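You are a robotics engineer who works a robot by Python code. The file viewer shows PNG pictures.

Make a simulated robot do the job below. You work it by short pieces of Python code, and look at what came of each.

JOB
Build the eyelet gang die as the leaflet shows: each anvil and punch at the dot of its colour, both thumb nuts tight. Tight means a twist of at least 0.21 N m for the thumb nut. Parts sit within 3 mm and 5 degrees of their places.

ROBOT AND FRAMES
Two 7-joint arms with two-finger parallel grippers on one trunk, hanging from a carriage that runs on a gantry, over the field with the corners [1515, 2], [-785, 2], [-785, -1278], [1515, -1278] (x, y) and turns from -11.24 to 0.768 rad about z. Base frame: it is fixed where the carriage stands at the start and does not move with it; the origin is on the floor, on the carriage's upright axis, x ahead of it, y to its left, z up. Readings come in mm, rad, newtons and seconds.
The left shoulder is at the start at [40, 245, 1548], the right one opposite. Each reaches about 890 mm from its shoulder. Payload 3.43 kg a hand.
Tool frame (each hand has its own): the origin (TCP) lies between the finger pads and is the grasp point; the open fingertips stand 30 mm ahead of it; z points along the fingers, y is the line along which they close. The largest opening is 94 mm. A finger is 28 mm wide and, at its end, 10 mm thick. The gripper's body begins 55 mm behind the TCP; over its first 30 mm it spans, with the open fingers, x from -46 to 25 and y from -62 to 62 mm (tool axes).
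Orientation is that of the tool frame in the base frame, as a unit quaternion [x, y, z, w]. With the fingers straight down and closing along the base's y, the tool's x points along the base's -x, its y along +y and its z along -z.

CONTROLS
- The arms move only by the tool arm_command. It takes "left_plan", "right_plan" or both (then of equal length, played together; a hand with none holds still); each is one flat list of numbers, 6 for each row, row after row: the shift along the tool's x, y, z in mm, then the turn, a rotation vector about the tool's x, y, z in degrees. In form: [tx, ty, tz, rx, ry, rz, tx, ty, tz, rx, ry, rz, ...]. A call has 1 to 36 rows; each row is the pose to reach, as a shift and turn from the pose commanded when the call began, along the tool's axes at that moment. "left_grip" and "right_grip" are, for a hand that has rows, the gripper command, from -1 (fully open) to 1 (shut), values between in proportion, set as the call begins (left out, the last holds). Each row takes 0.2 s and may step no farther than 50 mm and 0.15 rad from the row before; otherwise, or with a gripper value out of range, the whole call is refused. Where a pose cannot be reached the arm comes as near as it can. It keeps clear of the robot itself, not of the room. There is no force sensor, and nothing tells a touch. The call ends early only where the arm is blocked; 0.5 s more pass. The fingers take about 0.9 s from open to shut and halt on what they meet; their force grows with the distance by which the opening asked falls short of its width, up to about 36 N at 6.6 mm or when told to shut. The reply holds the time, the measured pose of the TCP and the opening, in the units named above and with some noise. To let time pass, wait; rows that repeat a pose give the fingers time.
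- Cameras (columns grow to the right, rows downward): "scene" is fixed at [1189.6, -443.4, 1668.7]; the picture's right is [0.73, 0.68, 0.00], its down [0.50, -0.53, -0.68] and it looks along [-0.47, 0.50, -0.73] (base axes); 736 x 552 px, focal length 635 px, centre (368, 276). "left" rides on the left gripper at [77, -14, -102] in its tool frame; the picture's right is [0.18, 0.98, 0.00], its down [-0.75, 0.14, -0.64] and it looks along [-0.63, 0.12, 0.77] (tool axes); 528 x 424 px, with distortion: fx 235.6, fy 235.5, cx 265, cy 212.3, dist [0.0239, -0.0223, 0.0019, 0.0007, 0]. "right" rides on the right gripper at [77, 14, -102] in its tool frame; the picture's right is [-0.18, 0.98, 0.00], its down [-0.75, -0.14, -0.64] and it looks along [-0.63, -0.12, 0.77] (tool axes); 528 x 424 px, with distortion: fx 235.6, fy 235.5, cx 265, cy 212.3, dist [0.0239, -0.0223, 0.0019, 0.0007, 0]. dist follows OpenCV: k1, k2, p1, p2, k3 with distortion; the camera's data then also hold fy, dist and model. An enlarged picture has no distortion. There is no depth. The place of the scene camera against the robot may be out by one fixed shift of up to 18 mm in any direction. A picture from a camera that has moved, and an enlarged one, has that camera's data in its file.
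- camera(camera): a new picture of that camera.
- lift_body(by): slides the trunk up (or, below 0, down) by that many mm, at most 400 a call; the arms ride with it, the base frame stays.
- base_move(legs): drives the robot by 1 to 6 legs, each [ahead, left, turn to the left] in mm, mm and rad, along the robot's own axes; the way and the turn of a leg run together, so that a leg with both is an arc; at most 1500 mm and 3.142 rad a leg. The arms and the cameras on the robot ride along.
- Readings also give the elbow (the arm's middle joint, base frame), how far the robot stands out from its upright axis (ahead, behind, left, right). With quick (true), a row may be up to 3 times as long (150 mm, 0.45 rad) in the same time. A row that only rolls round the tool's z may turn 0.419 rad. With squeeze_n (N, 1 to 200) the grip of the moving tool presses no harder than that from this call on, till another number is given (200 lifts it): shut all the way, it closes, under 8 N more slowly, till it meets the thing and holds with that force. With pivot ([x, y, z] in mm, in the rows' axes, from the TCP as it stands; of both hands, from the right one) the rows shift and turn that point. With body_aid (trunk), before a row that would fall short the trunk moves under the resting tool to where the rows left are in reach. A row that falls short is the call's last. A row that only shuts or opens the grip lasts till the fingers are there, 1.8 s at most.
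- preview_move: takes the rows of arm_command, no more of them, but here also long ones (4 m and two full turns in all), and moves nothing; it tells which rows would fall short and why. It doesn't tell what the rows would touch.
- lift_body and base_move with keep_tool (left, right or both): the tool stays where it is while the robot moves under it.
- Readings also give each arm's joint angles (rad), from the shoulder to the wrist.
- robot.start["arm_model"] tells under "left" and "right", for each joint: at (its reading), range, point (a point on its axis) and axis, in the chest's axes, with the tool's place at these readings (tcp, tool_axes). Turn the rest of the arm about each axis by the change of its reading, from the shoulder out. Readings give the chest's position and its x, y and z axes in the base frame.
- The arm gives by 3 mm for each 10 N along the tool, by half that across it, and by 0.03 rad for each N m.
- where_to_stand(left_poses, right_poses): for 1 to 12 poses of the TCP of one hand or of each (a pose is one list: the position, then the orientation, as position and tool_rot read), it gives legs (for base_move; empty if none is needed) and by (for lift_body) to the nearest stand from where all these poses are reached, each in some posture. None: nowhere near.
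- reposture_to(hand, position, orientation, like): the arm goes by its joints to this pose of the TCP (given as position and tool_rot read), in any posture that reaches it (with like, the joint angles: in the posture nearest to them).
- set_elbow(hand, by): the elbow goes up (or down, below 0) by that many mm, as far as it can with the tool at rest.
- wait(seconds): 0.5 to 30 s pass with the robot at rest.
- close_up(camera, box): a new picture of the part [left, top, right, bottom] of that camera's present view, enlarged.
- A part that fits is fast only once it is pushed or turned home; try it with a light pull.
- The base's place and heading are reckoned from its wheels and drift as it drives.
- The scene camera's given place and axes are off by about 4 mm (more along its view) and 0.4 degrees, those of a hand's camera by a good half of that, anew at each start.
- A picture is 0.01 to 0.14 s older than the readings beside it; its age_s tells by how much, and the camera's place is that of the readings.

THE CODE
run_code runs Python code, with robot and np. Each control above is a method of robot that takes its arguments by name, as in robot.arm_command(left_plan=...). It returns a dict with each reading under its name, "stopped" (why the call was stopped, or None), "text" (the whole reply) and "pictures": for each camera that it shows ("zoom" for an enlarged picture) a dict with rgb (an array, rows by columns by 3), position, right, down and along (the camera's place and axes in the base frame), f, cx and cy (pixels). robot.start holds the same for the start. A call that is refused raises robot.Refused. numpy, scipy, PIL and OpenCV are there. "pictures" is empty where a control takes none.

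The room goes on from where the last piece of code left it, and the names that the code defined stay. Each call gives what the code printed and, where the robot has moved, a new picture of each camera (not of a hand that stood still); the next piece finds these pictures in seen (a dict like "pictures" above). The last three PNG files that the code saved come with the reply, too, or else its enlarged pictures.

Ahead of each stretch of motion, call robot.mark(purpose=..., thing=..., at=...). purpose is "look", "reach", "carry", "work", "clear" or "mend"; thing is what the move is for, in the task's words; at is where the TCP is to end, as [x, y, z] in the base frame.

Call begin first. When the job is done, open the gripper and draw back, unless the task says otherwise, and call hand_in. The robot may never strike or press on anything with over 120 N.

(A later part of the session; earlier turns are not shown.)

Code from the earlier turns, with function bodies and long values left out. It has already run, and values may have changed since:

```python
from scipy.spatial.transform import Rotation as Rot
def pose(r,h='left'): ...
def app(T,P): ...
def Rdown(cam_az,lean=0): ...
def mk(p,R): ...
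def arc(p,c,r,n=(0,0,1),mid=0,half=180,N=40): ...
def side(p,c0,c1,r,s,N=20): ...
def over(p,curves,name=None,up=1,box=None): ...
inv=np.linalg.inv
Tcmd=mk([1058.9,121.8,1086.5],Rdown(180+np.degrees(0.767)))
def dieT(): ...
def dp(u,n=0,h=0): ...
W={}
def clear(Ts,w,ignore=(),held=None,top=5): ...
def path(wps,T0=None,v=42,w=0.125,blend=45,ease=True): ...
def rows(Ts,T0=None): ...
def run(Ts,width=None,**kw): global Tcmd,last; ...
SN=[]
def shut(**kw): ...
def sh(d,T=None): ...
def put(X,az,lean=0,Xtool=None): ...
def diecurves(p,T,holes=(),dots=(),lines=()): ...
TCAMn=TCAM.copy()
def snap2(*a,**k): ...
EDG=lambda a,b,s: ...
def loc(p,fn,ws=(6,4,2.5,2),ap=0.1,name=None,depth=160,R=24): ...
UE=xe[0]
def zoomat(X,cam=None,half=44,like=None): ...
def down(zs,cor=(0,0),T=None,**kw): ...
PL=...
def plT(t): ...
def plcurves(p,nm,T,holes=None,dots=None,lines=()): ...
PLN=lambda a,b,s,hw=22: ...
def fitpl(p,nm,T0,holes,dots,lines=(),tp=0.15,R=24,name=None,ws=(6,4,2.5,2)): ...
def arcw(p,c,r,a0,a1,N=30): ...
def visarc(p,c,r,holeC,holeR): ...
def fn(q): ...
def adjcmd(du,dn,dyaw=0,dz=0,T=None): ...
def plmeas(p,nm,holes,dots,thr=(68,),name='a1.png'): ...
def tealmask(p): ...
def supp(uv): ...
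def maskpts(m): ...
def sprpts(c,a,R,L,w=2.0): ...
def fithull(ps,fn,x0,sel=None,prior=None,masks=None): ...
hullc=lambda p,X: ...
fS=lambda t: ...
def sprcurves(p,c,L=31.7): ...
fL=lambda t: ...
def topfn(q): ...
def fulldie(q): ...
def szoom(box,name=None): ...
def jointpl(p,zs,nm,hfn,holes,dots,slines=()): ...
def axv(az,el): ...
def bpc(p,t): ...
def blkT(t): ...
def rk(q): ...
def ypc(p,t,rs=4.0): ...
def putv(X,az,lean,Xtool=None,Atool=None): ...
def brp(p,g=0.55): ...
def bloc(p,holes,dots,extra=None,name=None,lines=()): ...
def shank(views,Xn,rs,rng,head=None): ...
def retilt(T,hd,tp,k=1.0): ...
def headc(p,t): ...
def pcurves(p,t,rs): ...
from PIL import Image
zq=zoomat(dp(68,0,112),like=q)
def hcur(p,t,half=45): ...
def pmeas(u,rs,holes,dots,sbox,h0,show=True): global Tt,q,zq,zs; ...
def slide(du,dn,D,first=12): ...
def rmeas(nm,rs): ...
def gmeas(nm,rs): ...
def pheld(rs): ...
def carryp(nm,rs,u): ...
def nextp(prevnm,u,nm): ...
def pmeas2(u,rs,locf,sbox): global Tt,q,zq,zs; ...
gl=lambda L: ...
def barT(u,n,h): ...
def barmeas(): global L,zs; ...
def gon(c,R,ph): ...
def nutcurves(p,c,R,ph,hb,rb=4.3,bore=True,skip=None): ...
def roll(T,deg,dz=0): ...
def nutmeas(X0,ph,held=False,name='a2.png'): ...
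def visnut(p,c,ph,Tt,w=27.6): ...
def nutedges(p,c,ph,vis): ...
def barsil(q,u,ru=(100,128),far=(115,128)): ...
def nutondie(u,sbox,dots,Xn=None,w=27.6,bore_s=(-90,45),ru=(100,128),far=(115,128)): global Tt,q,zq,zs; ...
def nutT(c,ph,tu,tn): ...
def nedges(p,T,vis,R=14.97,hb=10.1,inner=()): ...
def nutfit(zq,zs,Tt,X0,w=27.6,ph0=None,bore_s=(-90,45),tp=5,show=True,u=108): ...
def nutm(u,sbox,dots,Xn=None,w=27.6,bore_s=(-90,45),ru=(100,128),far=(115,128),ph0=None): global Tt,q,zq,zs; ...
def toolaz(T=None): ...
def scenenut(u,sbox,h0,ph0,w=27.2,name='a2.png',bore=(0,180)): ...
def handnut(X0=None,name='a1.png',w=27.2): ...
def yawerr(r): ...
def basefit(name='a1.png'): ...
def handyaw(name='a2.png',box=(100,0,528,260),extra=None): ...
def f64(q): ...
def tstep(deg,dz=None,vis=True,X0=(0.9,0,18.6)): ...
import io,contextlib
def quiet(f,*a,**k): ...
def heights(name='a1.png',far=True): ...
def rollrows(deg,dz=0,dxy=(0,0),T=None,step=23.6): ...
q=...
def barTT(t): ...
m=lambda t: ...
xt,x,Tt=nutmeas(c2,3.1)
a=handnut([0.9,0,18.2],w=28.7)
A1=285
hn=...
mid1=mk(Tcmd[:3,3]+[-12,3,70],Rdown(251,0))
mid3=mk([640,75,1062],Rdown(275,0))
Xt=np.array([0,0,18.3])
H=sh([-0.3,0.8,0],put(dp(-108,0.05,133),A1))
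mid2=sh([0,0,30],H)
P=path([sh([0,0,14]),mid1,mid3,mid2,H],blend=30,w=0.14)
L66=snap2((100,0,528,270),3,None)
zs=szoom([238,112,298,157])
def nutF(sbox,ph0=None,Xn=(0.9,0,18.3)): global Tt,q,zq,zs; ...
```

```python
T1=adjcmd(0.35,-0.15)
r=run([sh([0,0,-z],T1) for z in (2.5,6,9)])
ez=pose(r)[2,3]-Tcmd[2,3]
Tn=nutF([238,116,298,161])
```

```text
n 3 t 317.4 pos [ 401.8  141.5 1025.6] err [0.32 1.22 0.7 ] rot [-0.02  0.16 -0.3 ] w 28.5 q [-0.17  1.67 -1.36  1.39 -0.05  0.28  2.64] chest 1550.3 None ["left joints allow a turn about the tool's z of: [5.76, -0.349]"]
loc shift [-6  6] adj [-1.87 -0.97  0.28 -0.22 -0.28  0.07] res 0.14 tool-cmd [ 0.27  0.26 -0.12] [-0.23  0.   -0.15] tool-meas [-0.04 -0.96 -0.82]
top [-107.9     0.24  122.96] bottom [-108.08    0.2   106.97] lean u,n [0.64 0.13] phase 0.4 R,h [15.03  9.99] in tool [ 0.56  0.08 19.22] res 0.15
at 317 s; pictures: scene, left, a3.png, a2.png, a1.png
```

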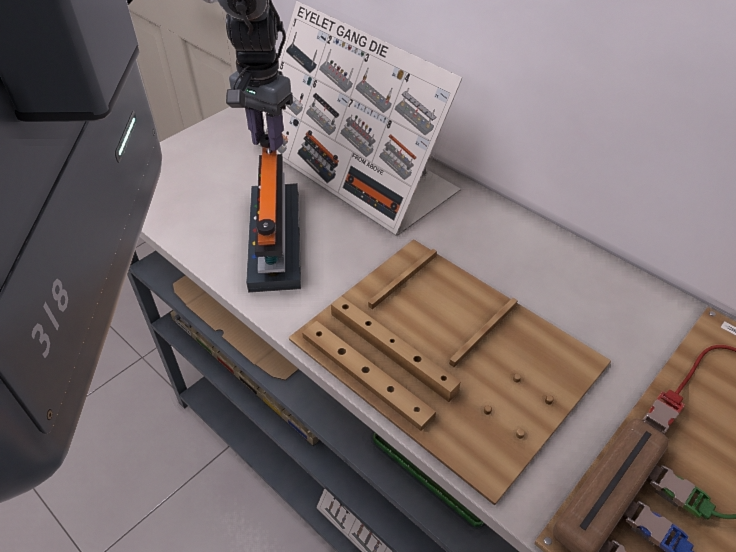

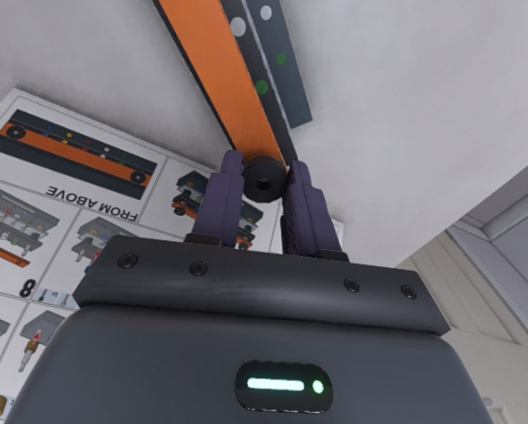

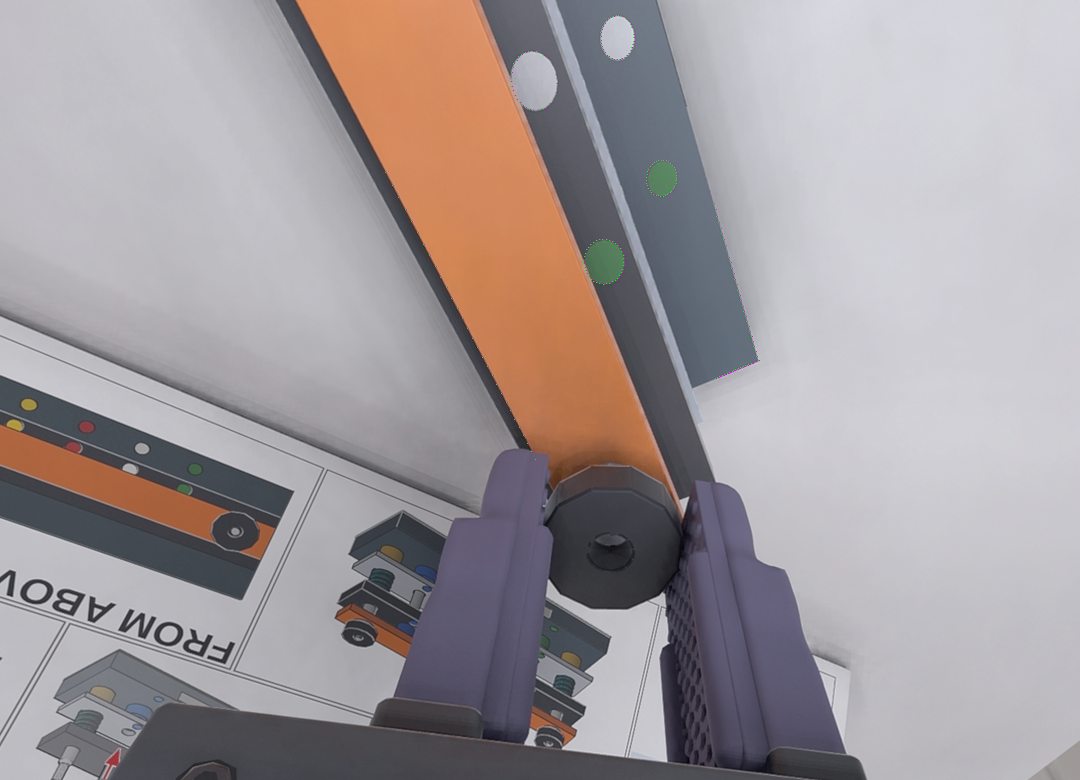

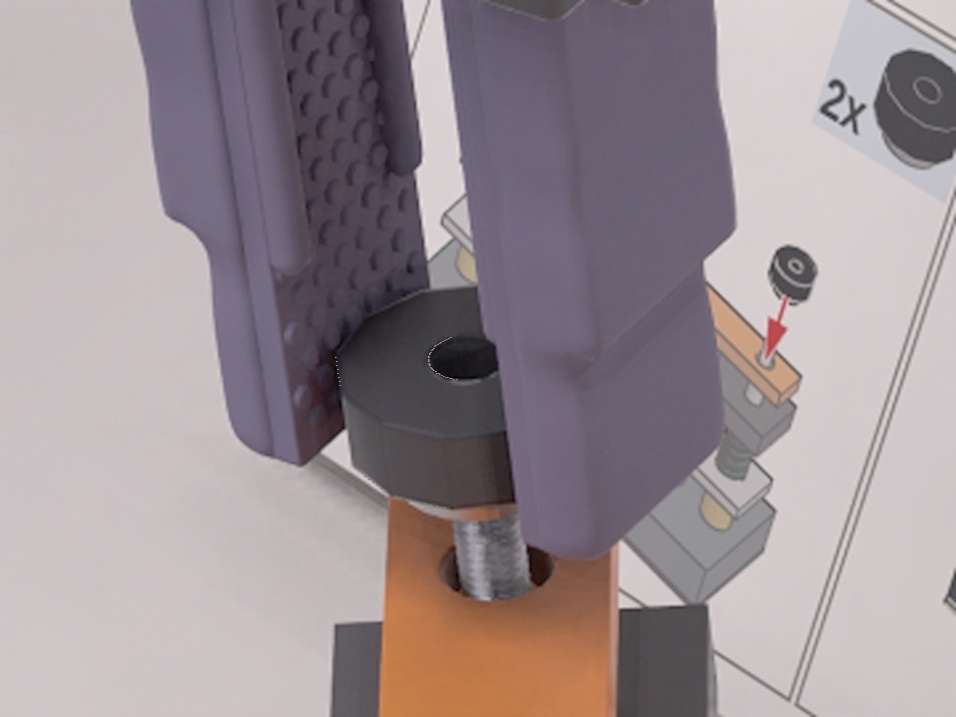

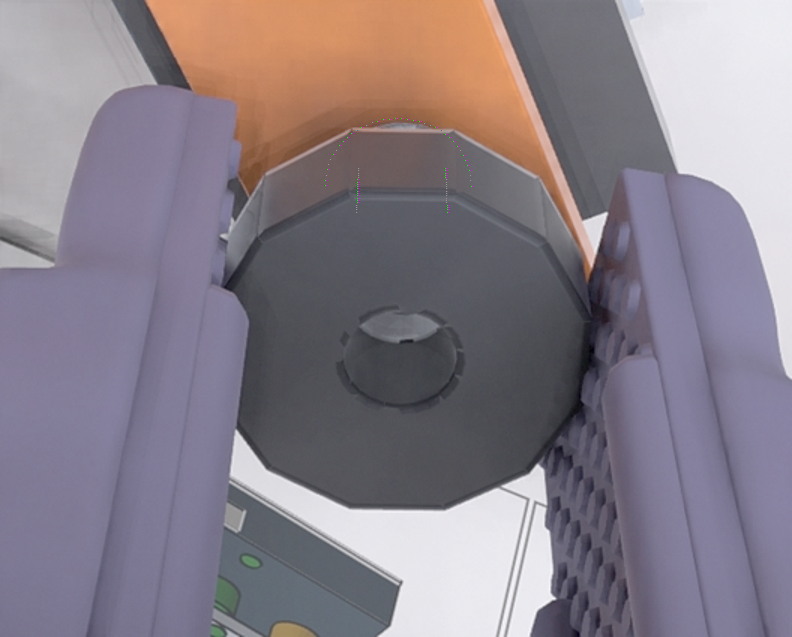

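```python
r=down([2.5,5.5,8.5,10.8])
SBF=[238,122,298,167]
Tn=nutF(SBF); a=handnut([0.6,0,19.0],name=None,w=28.5)
```

```text
n 4 t 318.4 pos [ 401.8  140.5 1015.7] err [0.32 0.22 1.6 ] rot [-0.11  0.23 -0.37] w 28.6 q [-0.17  1.65 -1.35  1.36 -0.06  0.28  2.63] chest 1550.4 None ["left joints allow a turn about the tool's z of: [5.585, -0.349]"]
loc shift [-4  4] adj [-1.44 -0.45 -0.69 -0.18 -0.25  0.01] res 0.14 tool-cmd [-0.36  0.2   1.54] [-0.33 -0.09 -0.14] tool-meas [-0.67 -0.02 -0.06]
top [-108.59   -0.07  113.61] bottom [-108.67    0.     97.61] lean u,n [ 0.27 -0.24] phase 2.2 R,h [15.02 10.  ] in tool [ 0.21  0.11 19.43] res 0.22
hand: nut in tool [ 0.7   0.05 18.55] rel. phase 11.35 res 0.14 post tip above nut top [-2.66] 0.11
at 318 s; pictures: scene, left, a3.png, a2.png, a1.png
```

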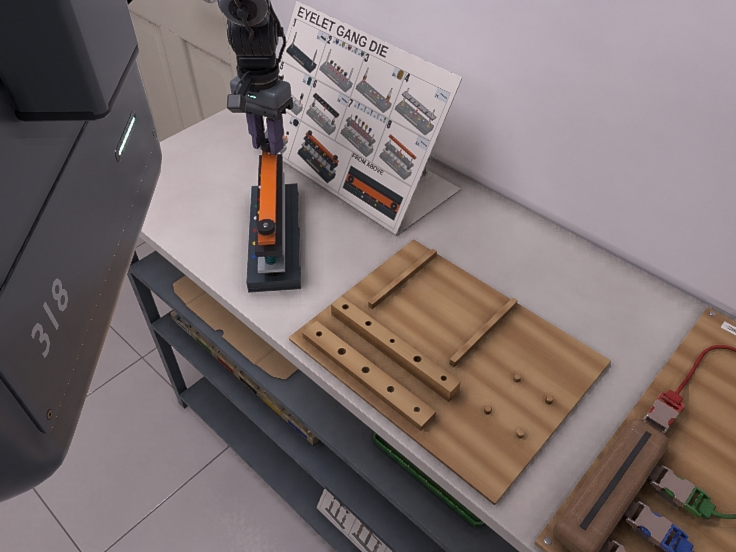

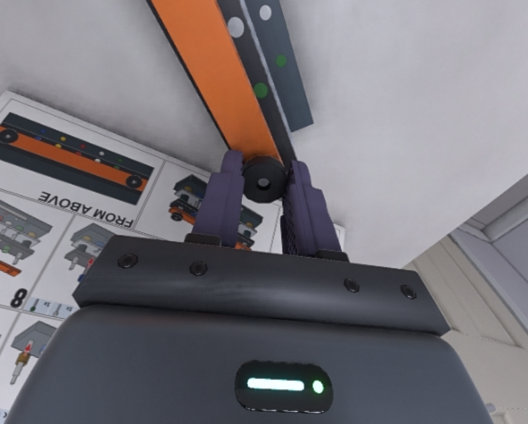

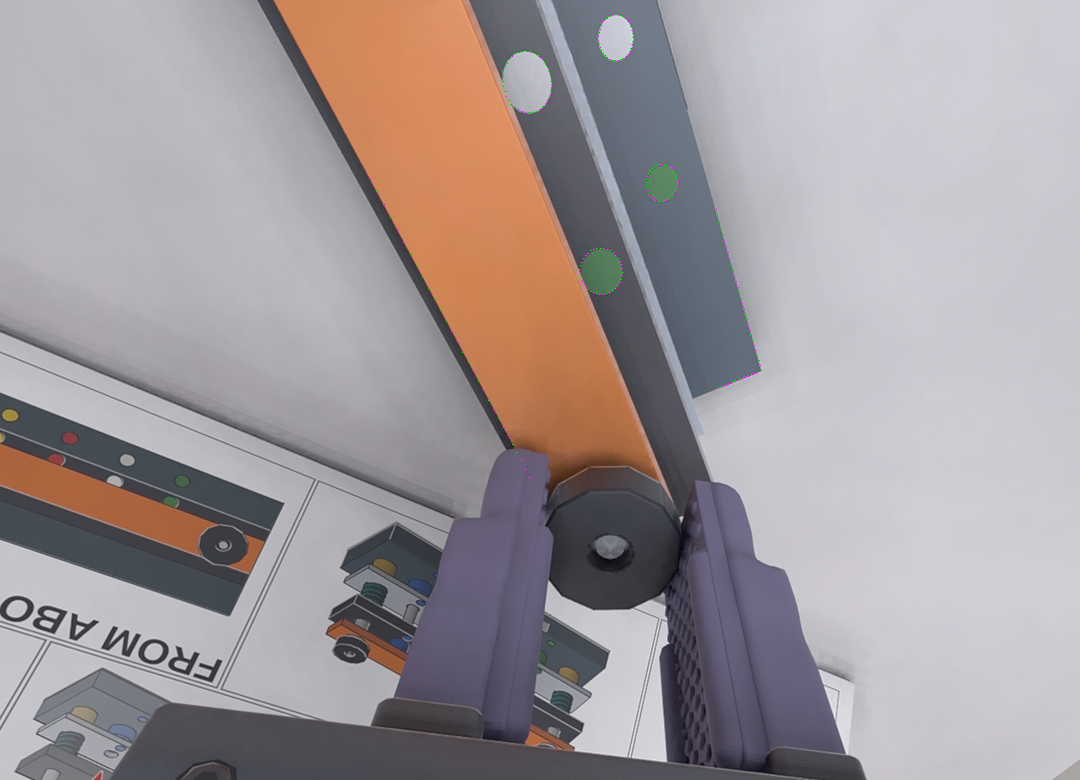

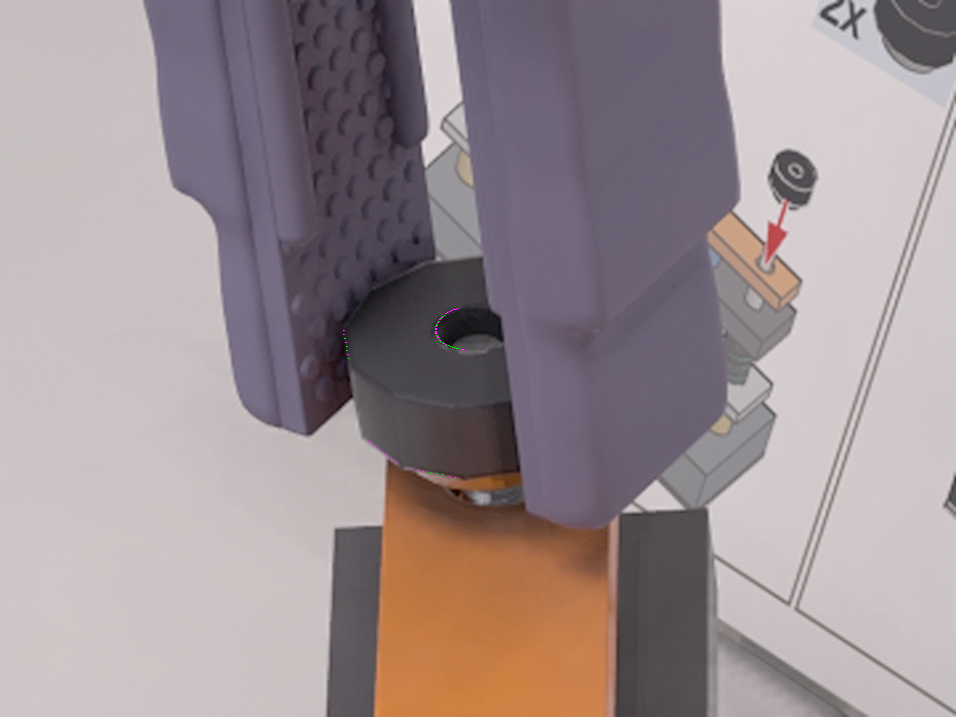

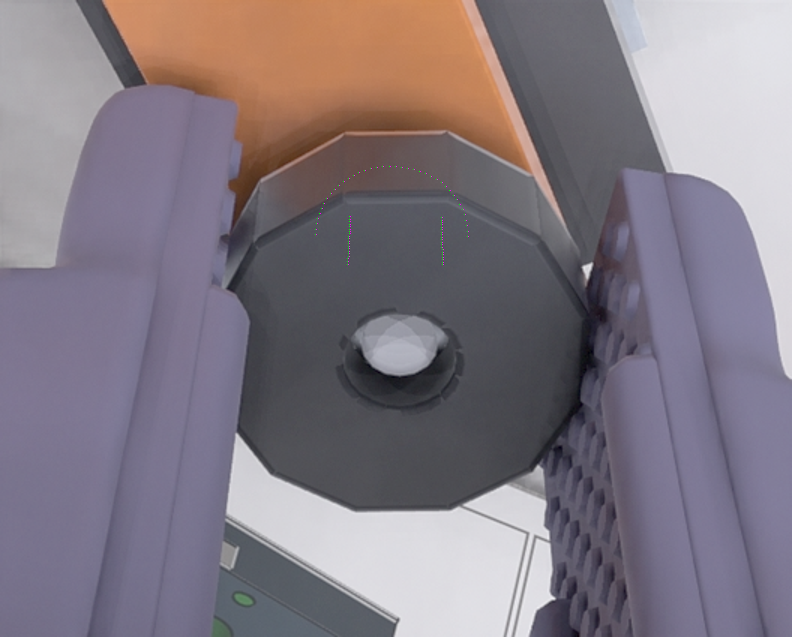

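```python
robot.mark(purpose='work',thing='thumb nut',at=list(Tcmd[:3,3]+[0,0,-3]))
Ts=rollrows(300,0.5)
c=clear(Ts,40,ignore=('orange','fartip','farpost'),top=4);print(c)
assert c[0][0]>8
r=run(Ts,squeeze_n=18); a=handnut([0.7,0,18.5],w=28.5)
```

```text
[(15.1, 'fing', 'P_green', 11), (29.1, 'fing', 'black', 13), (36.6, 'fing', 'P_white', 11), (42.0, 'fing', 'sprF', 11)]
n 14 t 321.6 pos [ 401.3  140.  1014.7] err [-0.18 -0.28  1.1 ] rot [ 0.    0.   -0.17] w 27.2 q [-0.48  1.65 -1.08  1.36 -0.01  0.28 -2.57] chest 1550.3 None ["left joints allow a turn about the tool's z of: [0.349, -5.585]"]
hand: nut in tool [ 0.46 -0.01 17.65] rel. phase -7.55 res 0.13 post tip above nut top [-1.7] 0.09
at 322 s; pictures: scene, left, a1.png
```

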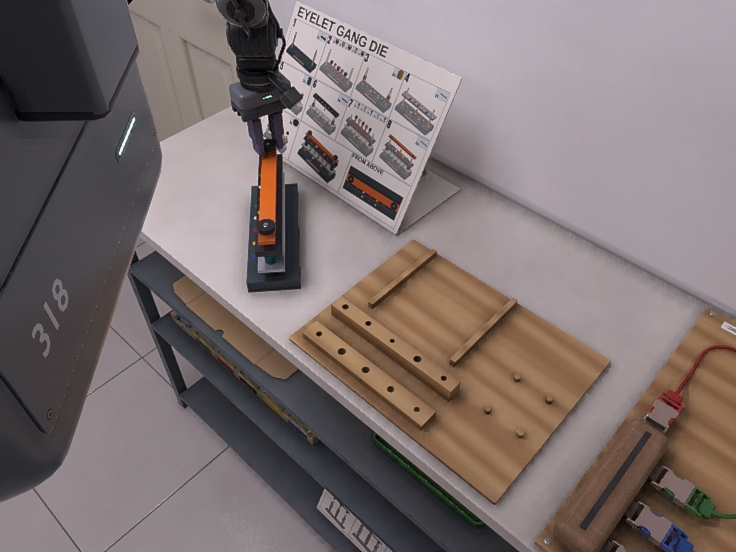

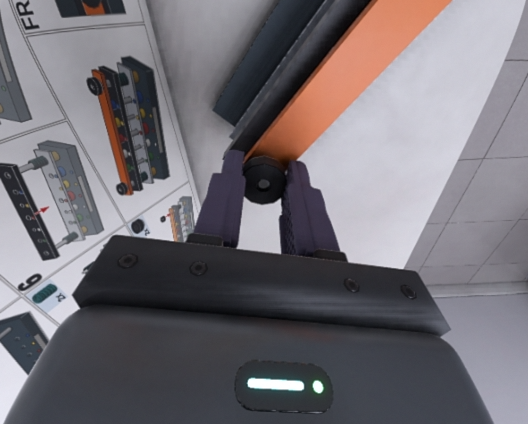

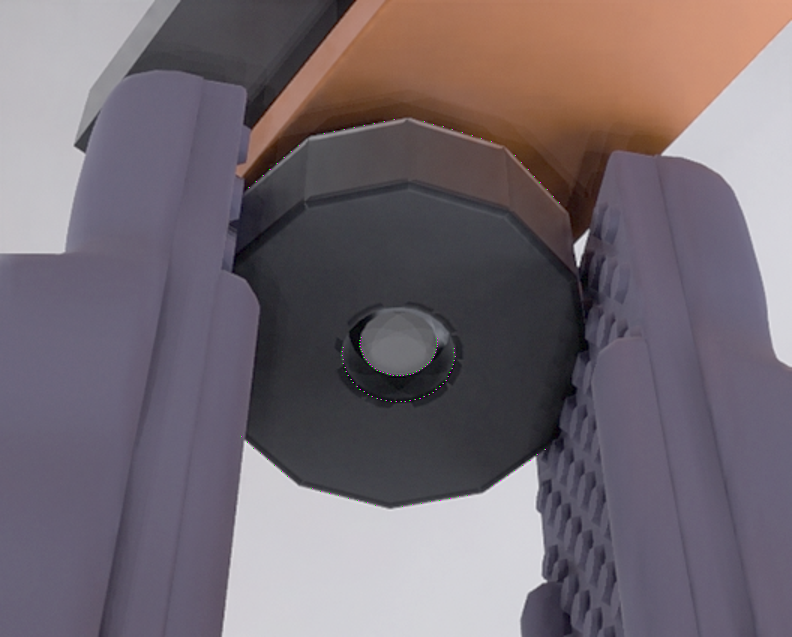

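```python
def cycle(back,fwd,up,X0):
    run([Tcmd],width=39); run(rollrows(-back,-up)); shut(); a=handnut(X0,name=None,w=28.7)
    r=run(rollrows(fwd,fwd*1.25/360)); b=handnut(a[1],w=28.7); return a,b
s=io.StringIO()
for i,(up,z0) in enumerate(((0.9,17.2),(0.5,17.6),(0.5,18.1))):
    a,b=cycle(300,300,up,[0.8,0,z0])
    if abs(a[1][1])>1.5 or abs(a[1][0]-0.8)>1.3 or abs(yawerr(last))>0.5: print('check');break
```

```text
n 1 t 322.3 pos [ 401.8  140.9 1014. ] err [0.32 0.62 0.4 ] rot [ 0.    0.   -0.29] w 39.4 q [-0.48  1.65 -1.08  1.36 -0.01  0.28 -2.57] chest 1550.2 None ["left joints allow a turn about the tool's z of: [0.349, -5.585]"]
n 14 t 325.5 pos [ 402.5  140.6 1013.2] err [ 1.02  0.32 -1.3 ] rot [ 0.34 -0.12  0.11] w 39.4 q [-0.17  1.64 -1.36  1.36 -0.04  0.27  2.64] chest 1550.3 None ["left joints allow a turn about the tool's z of: [5.585, -0.349]"]
n 1 t 326.7 pos [ 401.4  141.2 1014.8] err [-0.08  0.92  0.3 ] rot [-0.04  0.32  0.11] w 28.6 q [-0.17  1.64 -1.35  1.36 -0.06  0.27  2.64] chest 1550.3 None ["left joints allow a turn about the tool's z of: [5.585, -0.349]"]
hand: nut in tool [ 0.54  0.04 16.92] rel. phase -7.83 res 0.22 post tip above nut top [-1.68] 0.09
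n 14 t 329.9 pos [ 402.1  140.5 1013.5] err [0.62 0.22 0.04] rot [ 0.01  0.11 -0.17] w 28.6 q [-0.48  1.65 -1.08  1.36 -0.01  0.28 -2.57] chest 1550.2 None ["left joints allow a turn about the tool's z of: [0.349, -5.585]"]
hand: nut in tool [ 0.64 -0.03 17.08] rel. phase -8.24 res 0.2 post tip above nut top [-0.7] 0.07
n 1 t 330.6 pos [ 402.   140.7 1013. ] err [ 0.52  0.42 -0.46] rot [ 0.13  0.1  -0.4 ] w 39.0 q [-0.49  1.65 -1.08  1.36 -0.01  0.28 -2.57] chest 1550.3 None ["left joints allow a turn about the tool's z of: [0.349, -5.585]"]
n 14 t 333.9 pos [ 402.3  140.7 1013.4] err [ 0.82  0.42 -0.56] rot [ 0.09 -0.07  0.11] w 39.0 q [-0.18  1.64 -1.35  1.36 -0.04  0.28  2.64] chest 1550.3 None ["left joints allow a turn about the tool's z of: [5.585, -0.349]"]
n 1 t 334.8 pos [ 402.4  140.8 1013.4] err [ 0.92  0.52 -0.56] rot [ 0.14  0.18 -0.14] w 29.0 q [-0.18  1.64 -1.35  1.36 -0.04  0.28  2.64] chest 1550.3 None ["left joints allow a turn about the tool's z of: [5.585, -0.349]"]
hand: nut in tool [ 0.02  0.02 17.95] rel. phase -8.7 res 0.16 post tip above nut top [-0.64] 0.1
n 14 t 338.0 pos [ 401.5  141.4 1013.1] err [0.02 1.12 0.18] rot [ 0.1  -0.13  0.07] w 28.6 q [-0.48  1.65 -1.08  1.36 -0.01  0.28 -2.57] chest 1550.3 None ["left joints allow a turn about the tool's z of: [0.349, -5.585]"]
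hand: nut in tool [ 0.11 -0.02 17.92] rel. phase -8.2 res 0.13 post tip above nut top [0.38] 0.13
n 1 t 338.7 pos [ 401.4  141.3 1013. ] err [-0.08  1.02  0.08] rot [0.   0.   0.07] w 39.0 q [-0.48  1.65 -1.08  1.36 -0.01  0.28 -2.57] chest 1550.3 None ["left joints allow a turn about the tool's z of: [0.349, -5.585]"]
n 14 t 341.9 pos [ 401.4  140.9 1013.3] err [-0.08  0.62 -0.12] rot [-0.11  0.23  0.11] w 39.0 q [-0.18  1.64 -1.34  1.36 -0.06  0.27  2.64] chest 1550.3 None ["left joints allow a turn about the tool's z of: [5.585, -0.349]"]
n 1 t 343.1 pos [ 401.2  140.9 1013.5] err [-0.28  0.62  0.08] rot [-0.04  0.32  0.11] w 27.0 q [-0.18  1.64 -1.34  1.36 -0.05  0.27  2.64] chest 1550.3 None ["left joints allow a turn about the tool's z of: [5.585, -0.349]"]
hand: nut in tool [ 0.14  0.01 18.26] rel. phase -8.26 res 0.18 post tip above nut top [0.37] 0.13
n 14 t 346.3 pos [ 402.   140.3 1012.3] err [ 0.52  0.02 -0.08] rot [-0.04 -0.34  0.05] w 27.0 q [-0.48  1.64 -1.08  1.35 -0.01  0.29 -2.57] chest 1550.3 None ["left joints allow a turn about the tool's z of: [0.349, -5.585]"]
hand: nut in tool [ 0.07  0.01 18.49] rel. phase -8.23 res 0.14 post tip above nut top [1.46] 0.1
at 346 s; pictures: scene, a1.png
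```

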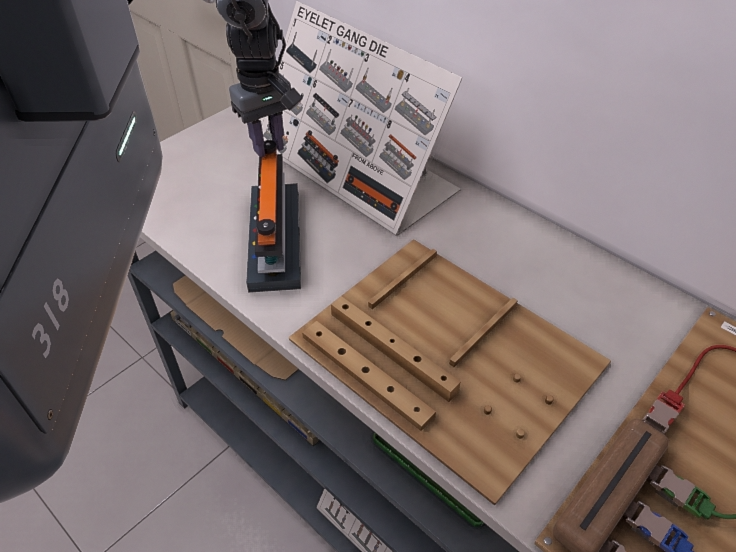

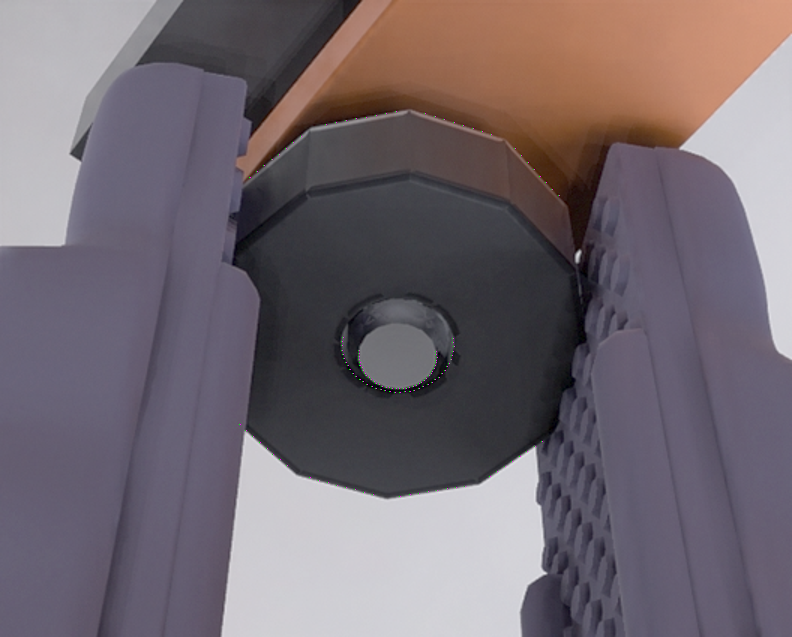

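```python
run([Tcmd],width=39); run(rollrows(-306,-0.5,(0.3,0))); shut(squeeze_n=26); a=handnut([0.4,0,19.0],name=None,w=28.7)
TR=[]
t=quiet(tstep,160,vis=False,X0=a[1])
for i in range(4):
    if (t[1]+t[2])/2>0.2 or abs(t[4]-a[0])>2.5: break
    t=quiet(tstep,20,vis=False,X0=a[1])
print(last['left_joint angles']); heights(far=False); basefit(None); b=handnut(a[1],name='a2.png')
```

```text
n 1 t 347.0 pos [ 401.8  140.2 1012.2] err [ 0.32 -0.08 -0.18] rot [-0.14 -0.21 -0.06] w 38.8 q [-0.48  1.64 -1.08  1.35 -0.01  0.29 -2.57] chest 1550.3 None ["left joints allow a turn about the tool's z of: [0.349, -5.585]"]
n 14 t 350.2 pos [ 401.2  142.  1012.7] err [-0.58  1.72 -0.18] rot [-0.06  0.32  0.19] w 38.8 q [-0.18  1.64 -1.34  1.36 -0.06  0.28  2.74] chest 1550.3 None ["left joints allow a turn about the tool's z of: [5.76, -0.175]"]
n 1 t 351.8 pos [ 401.   141.8 1012.6] err [-0.78  1.52 -0.28] rot [-0.03  0.16  0.19] w 28.3 q [-0.18  1.64 -1.34  1.36 -0.05  0.28  2.75] chest 1550.3 None ["left joints allow a turn about the tool's z of: [5.76, -0.175]"]
hand: nut in tool [ 0.66  0.02 19.2 ] rel. phase -14.34 res 0.17 post tip above nut top [1.44] 0.08
hand: nut in tool [ 0.7   0.04 19.17] rel. phase -14.49 res 0.15 post tip above nut top [1.98] 0.12
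==> az,read,given,vis,rel,w [131.    -0.29  -0.23    nan -14.49  28.3 ]
hand: nut in tool [ 0.7   0.05 19.2 ] rel. phase -14.51 res 0.15 post tip above nut top [2.08] 0.13
==> az,read,given,vis,rel,w [111.    -0.06  -0.04    nan -14.51  28.3 ]
hand: nut in tool [ 0.68  0.03 19.2 ] rel. phase -14.39 res 0.09 post tip above nut top [2.15] 0.08
==> az,read,given,vis,rel,w [ 91.    -0.03   0.17    nan -14.39  28.3 ]
hand: nut in tool [ 0.69  0.03 19.15] rel. phase -14.56 res 0.12 post tip above nut top [2.22] 0.14
==> az,read,given,vis,rel,w [ 71.     0.36   0.43    nan -14.56  28.  ]
[-0.386, 1.639, -1.154, 1.351, -0.037, 0.286, -1.077]
bar near end dz, black plate near end dz, bar far hole dz [ 0.36 -0.17]
base dx,dy,dyaw [-0.03  0.01  0.03] 0.11
hand: nut in tool [ 0.69  0.03 19.15] rel. phase -14.59 res 0.11 post tip above nut top [2.22] 0.13
at 356 s; pictures: scene, left, a1.png, a2.png
```

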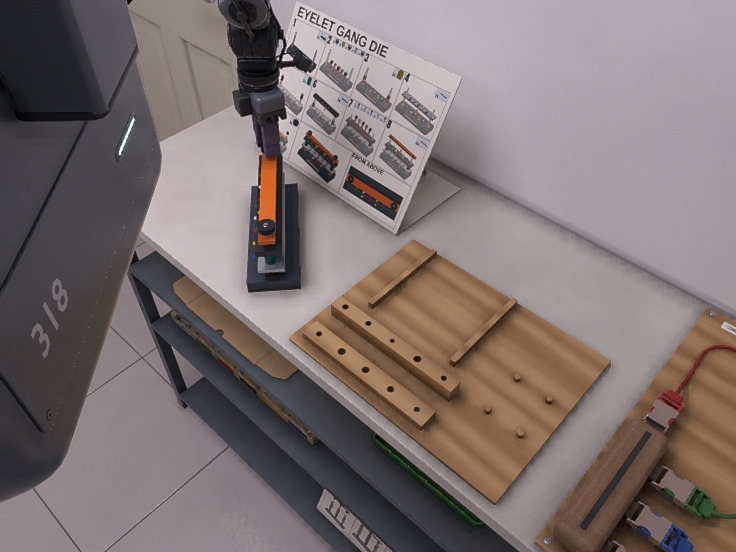

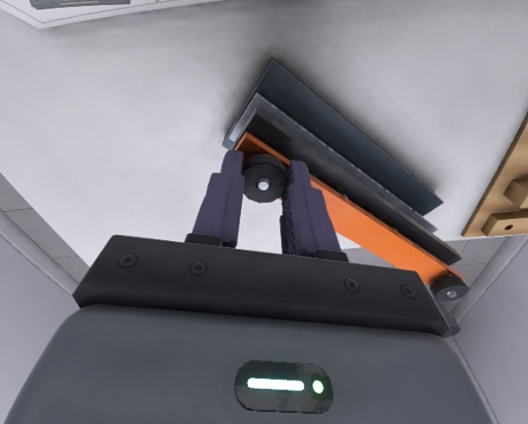

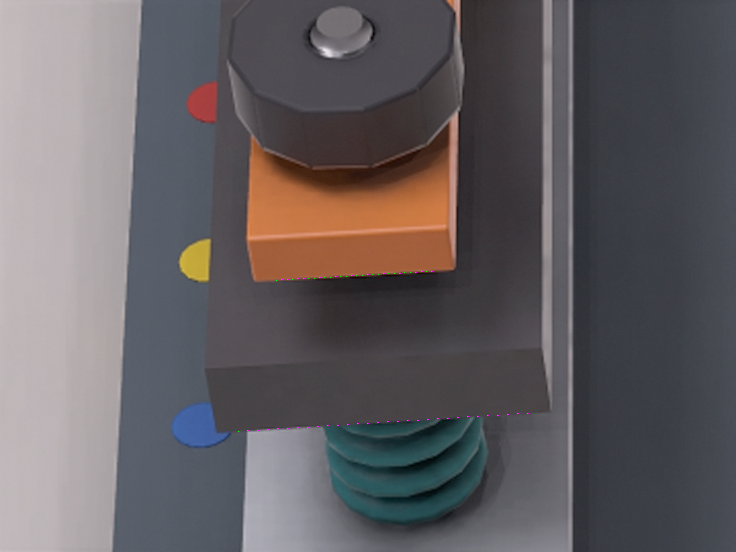

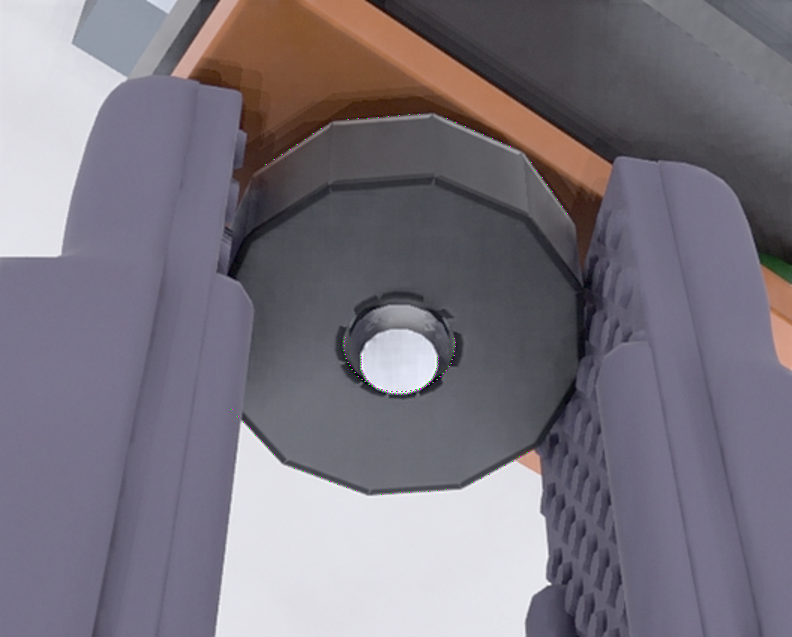

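```python
def yawF(name=None):
    L=brp(snap2((160,20,500,290),3,None),0.7)
    fn=lambda q:diecurves(q,dieT(),(),(),[EDG(-125,120,1),((-UE,25,0),(-UE,43,0)),((UE,28,0),(UE,43,0))])+plcurves(q,'orange',PL['orange']['T'],(),None,(PLN(-50,60,-1,12.95),((-60,12.95,-8),(80,12.95,-8))))
    q,Tt=loc(L,fn,depth=200,ws=(5,3,2),ap=0.4,name=name)
    return np.degrees(Rot.from_matrix(Tt[:3,:3]@Tcmd[:3,:3].T).as_rotvec())[2]
y0=yawF('a1.png')
t=quiet(tstep,8,vis=False,X0=a[1]); y1=yawF('a2.png'); print(y0,y1,last['left_joint angles']); basefit(None)
```

```text
loc shift [-10   7] adj [ 1.92 -1.41 -0.58  0.09  0.28  0.93] res 0.06 tool-cmd [ 0.34 -0.44  0.33] [-0.18  0.42  1.36] tool-meas [-0.07 -2.66  1.54]
hand: nut in tool [ 0.72  0.03 19.09] rel. phase -14.73 res 0.11 post tip above nut top [2.21] 0.11
==> az,read,given,vis,rel,w [ 63.     0.09   0.11    nan -14.73  28.  ]
loc shift [-1  2] adj [ 0.82 -2.7   1.02  0.42  0.24  0.62] res 0.1 tool-cmd [ 1.15 -1.54  0.31] [0.25 0.28 0.73] tool-meas [ 0.74 -3.66  1.49]
1.355190319208924 0.730808729473193 [-0.394, 1.639, -1.15, 1.351, -0.028, 0.284, -1.216]
base dx,dy,dyaw [-0.03  0.02  0.03] 0.12
at 356 s; pictures: scene, left, a1.png, a2.png
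```

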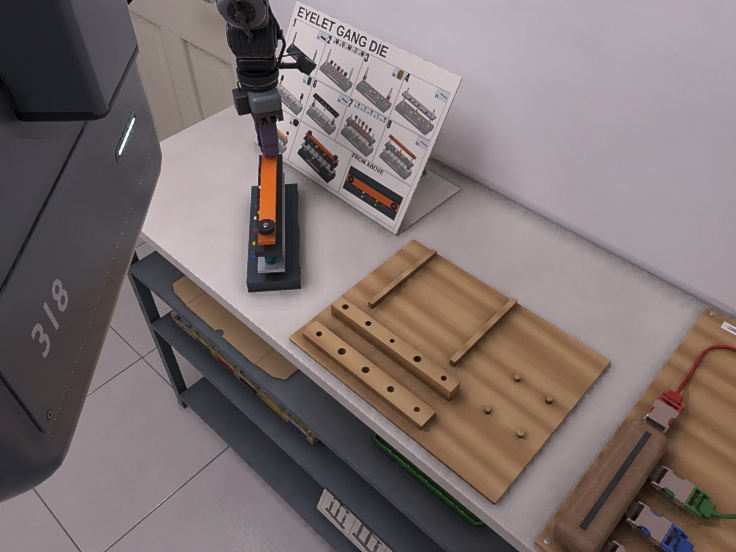

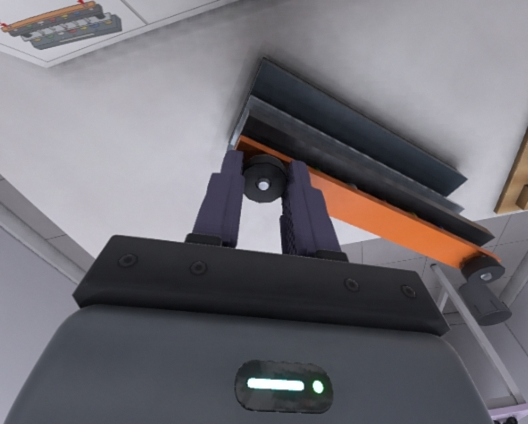

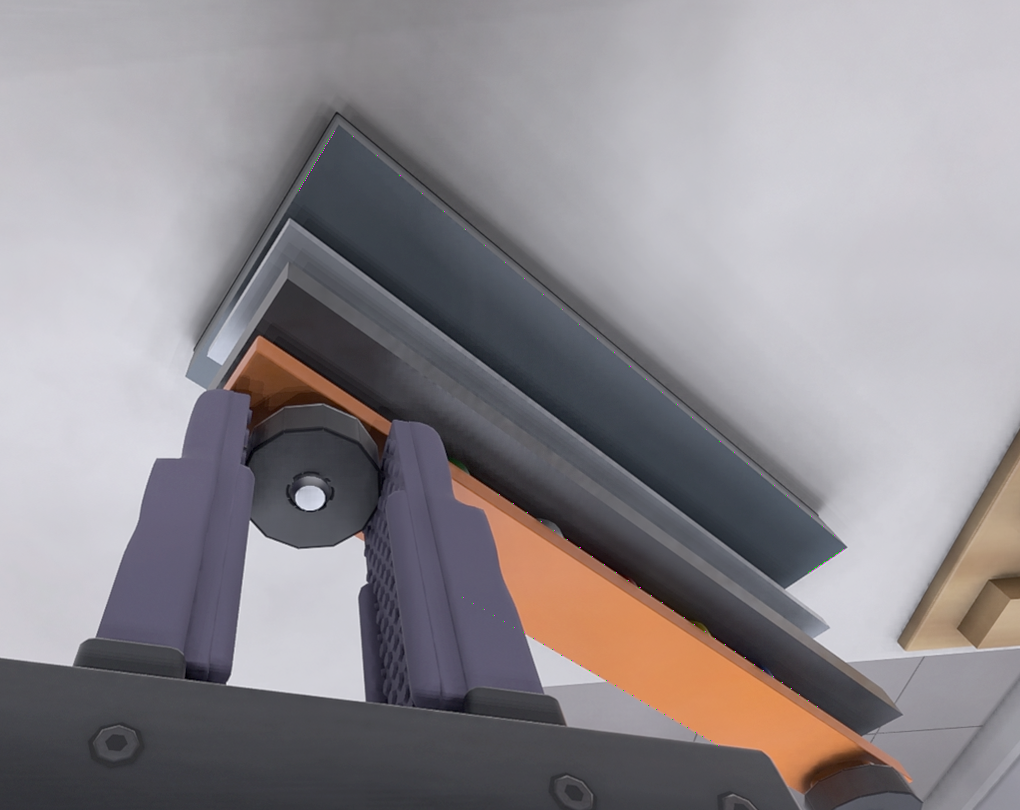

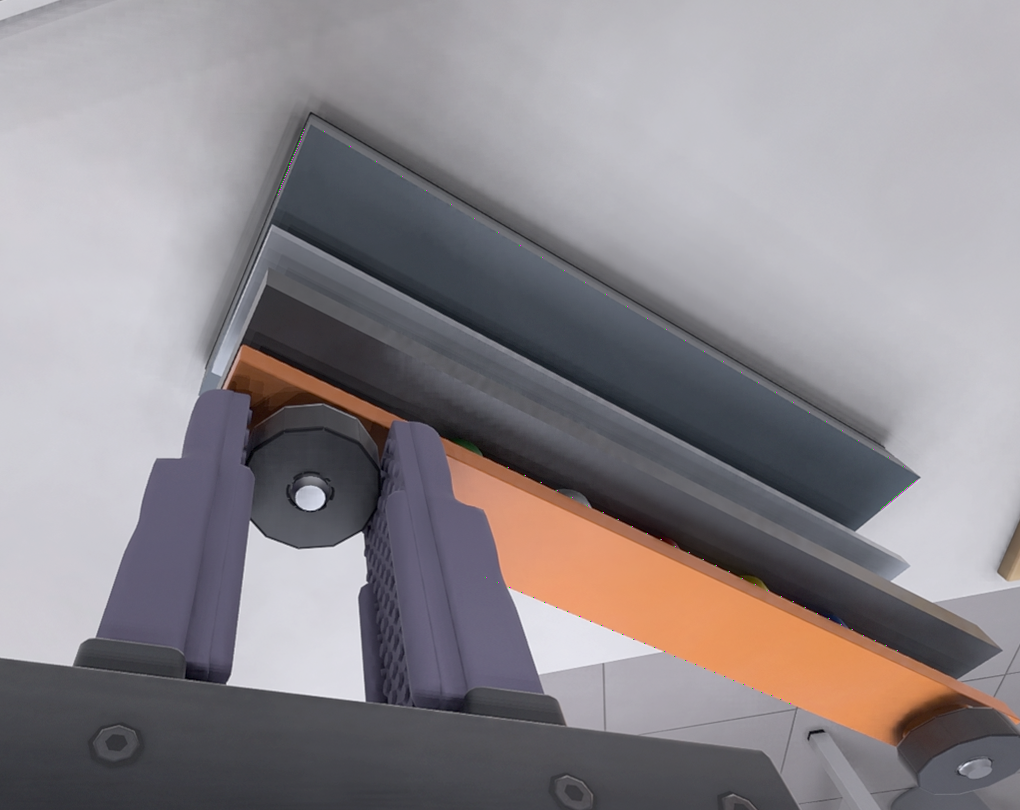

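```python
for i in range(4):
    t=quiet(tstep,19,vis=False,X0=a[1])
    if (t[1]+t[2])/2>0.6 or abs((t[4]+14.6+15)%30-15)>2.5: break
print(last['left_joint angles']); heights(far=False); basefit(None); b=handnut(a[1],name='a2.png')
```

```text
hand: nut in tool [ 0.71  0.04 19.11] rel. phase -14.83 res 0.11 post tip above nut top [2.29] 0.13
==> az,read,given,vis,rel,w [ 44.    -0.21  -0.32    nan -14.83  28.  ]
hand: nut in tool [ 0.7   0.02 19.13] rel. phase -14.76 res 0.12 post tip above nut top [2.34] 0.09
==> az,read,given,vis,rel,w [ 25.     0.07   0.27    nan -14.76  28.  ]
hand: nut in tool [ 0.69  0.03 19.17] rel. phase -14.84 res 0.12 post tip above nut top [2.39] 0.1
==> az,read,given,vis,rel,w [  6.     0.31   0.38    nan -14.84  28.  ]
hand: nut in tool [ 0.72  0.01 18.91] rel. phase -4.62 res 0.14 post tip above nut top [2.4] 0.14
==> az,read,given,vis,rel,w [347.     0.26   0.32    nan  -4.62  28.8 ]
[-0.471, 1.641, -1.082, 1.354, -0.019, 0.276, -2.532]
bar near end dz, black plate near end dz, bar far hole dz [ 0.39 -0.27]
base dx,dy,dyaw [-0.03  0.01  0.03] 0.11
hand: nut in tool [ 0.72  0.02 18.91] rel. phase -4.62 res 0.15 post tip above nut top [2.39] 0.15
at 359 s; pictures: scene, left, a1.png, a2.png
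```

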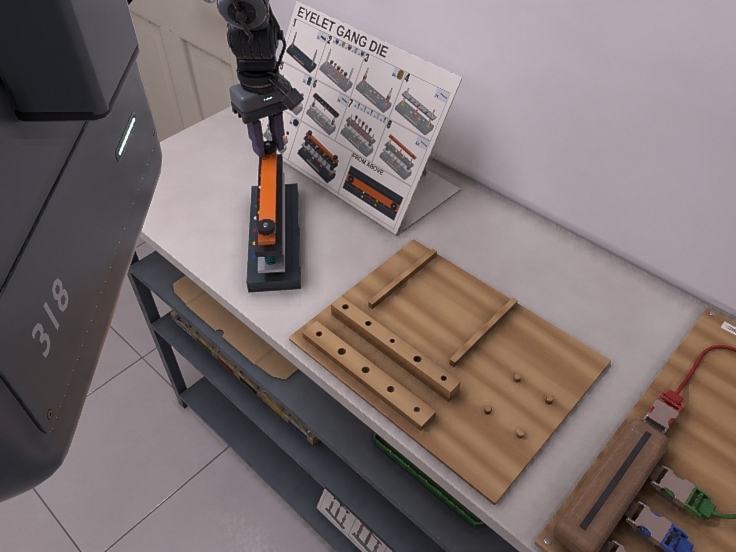

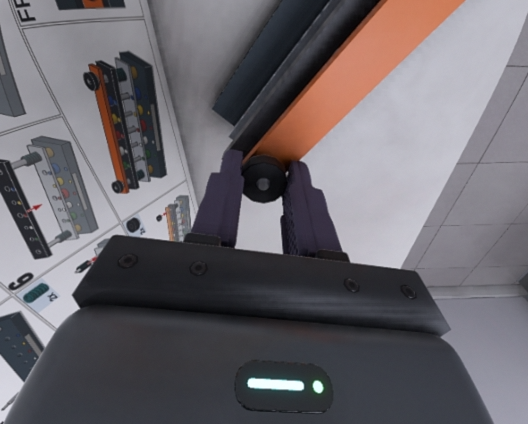

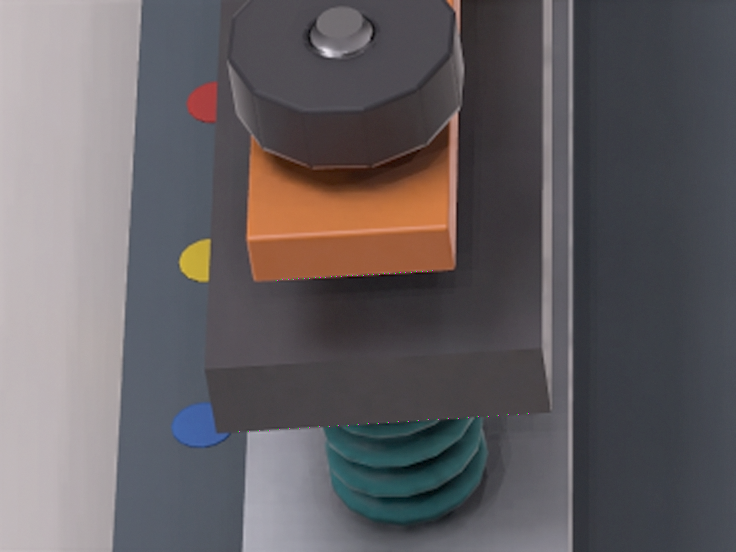

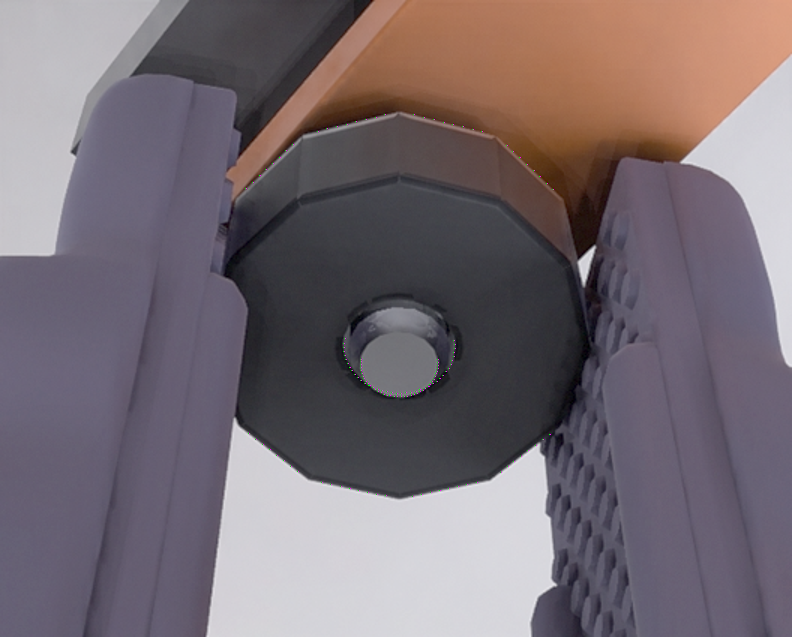

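```python
def tstep2(deg,X0,**kw):
    r=run(rollrows(deg,deg*1.25/360),**kw)
    rel,_=handnut(list(X0),name='a2.png')
    g=SN[-1]['given']@inv(TCAMn);yg=np.degrees(Rot.from_matrix(g[:3,:3]@Tcmd[:3,:3].T).as_rotvec())[2]
    TR.append((toolaz(),yawerr(r),yg,r['left_joint angles'][6],rel,r['left_width']));print('==> az,read,given,q7,rel,w',np.round(TR[-1],3));return TR[-1]
r=shut(squeeze_n=36); print(yawerr(r)); handnut(a[1],name=None)
for i in range(2):
    t=quiet(tstep2,5,a[1])
    if (t[1]+t[2])/2>0.75: break
basefit(None); heights(far=False)
```

```text
n 1 t 359.6 pos [ 401.2  141.4 1010.8] err [-0.58  1.12 -1.02] rot [0.13 0.1  0.26] w 28.6 q [-0.47  1.64 -1.08  1.35 -0.02  0.28 -2.53] chest 1550.3 None ["left joints allow a turn about the tool's z of: [0.349, -5.585]"]
0.25635502156835466
hand: nut in tool [ 0.72  0.02 18.91] rel. phase -4.62 res 0.14 post tip above nut top [2.4] 0.14
hand: nut in tool [-0.08  0.05 18.89] rel. phase -0.89 res 0.15 post tip above nut top [2.4] 0.08
==> az,read,given,q7,rel,w [342.     0.51   0.48  -2.62  -0.89  28.7 ]
hand: nut in tool [ 0.21  0.04 18.85] rel. phase 3.59 res 0.22 post tip above nut top [2.37] 0.11
==> az,read,given,q7,rel,w [337.     0.52   0.68  -2.7    3.59  28.7 ]
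base dx,dy,dyaw [-0.03  0.01  0.03] 0.11
bar near end dz, black plate near end dz, bar far hole dz [ 0.39 -0.26]
at 361 s; pictures: scene, left, a2.png, a1.png
```

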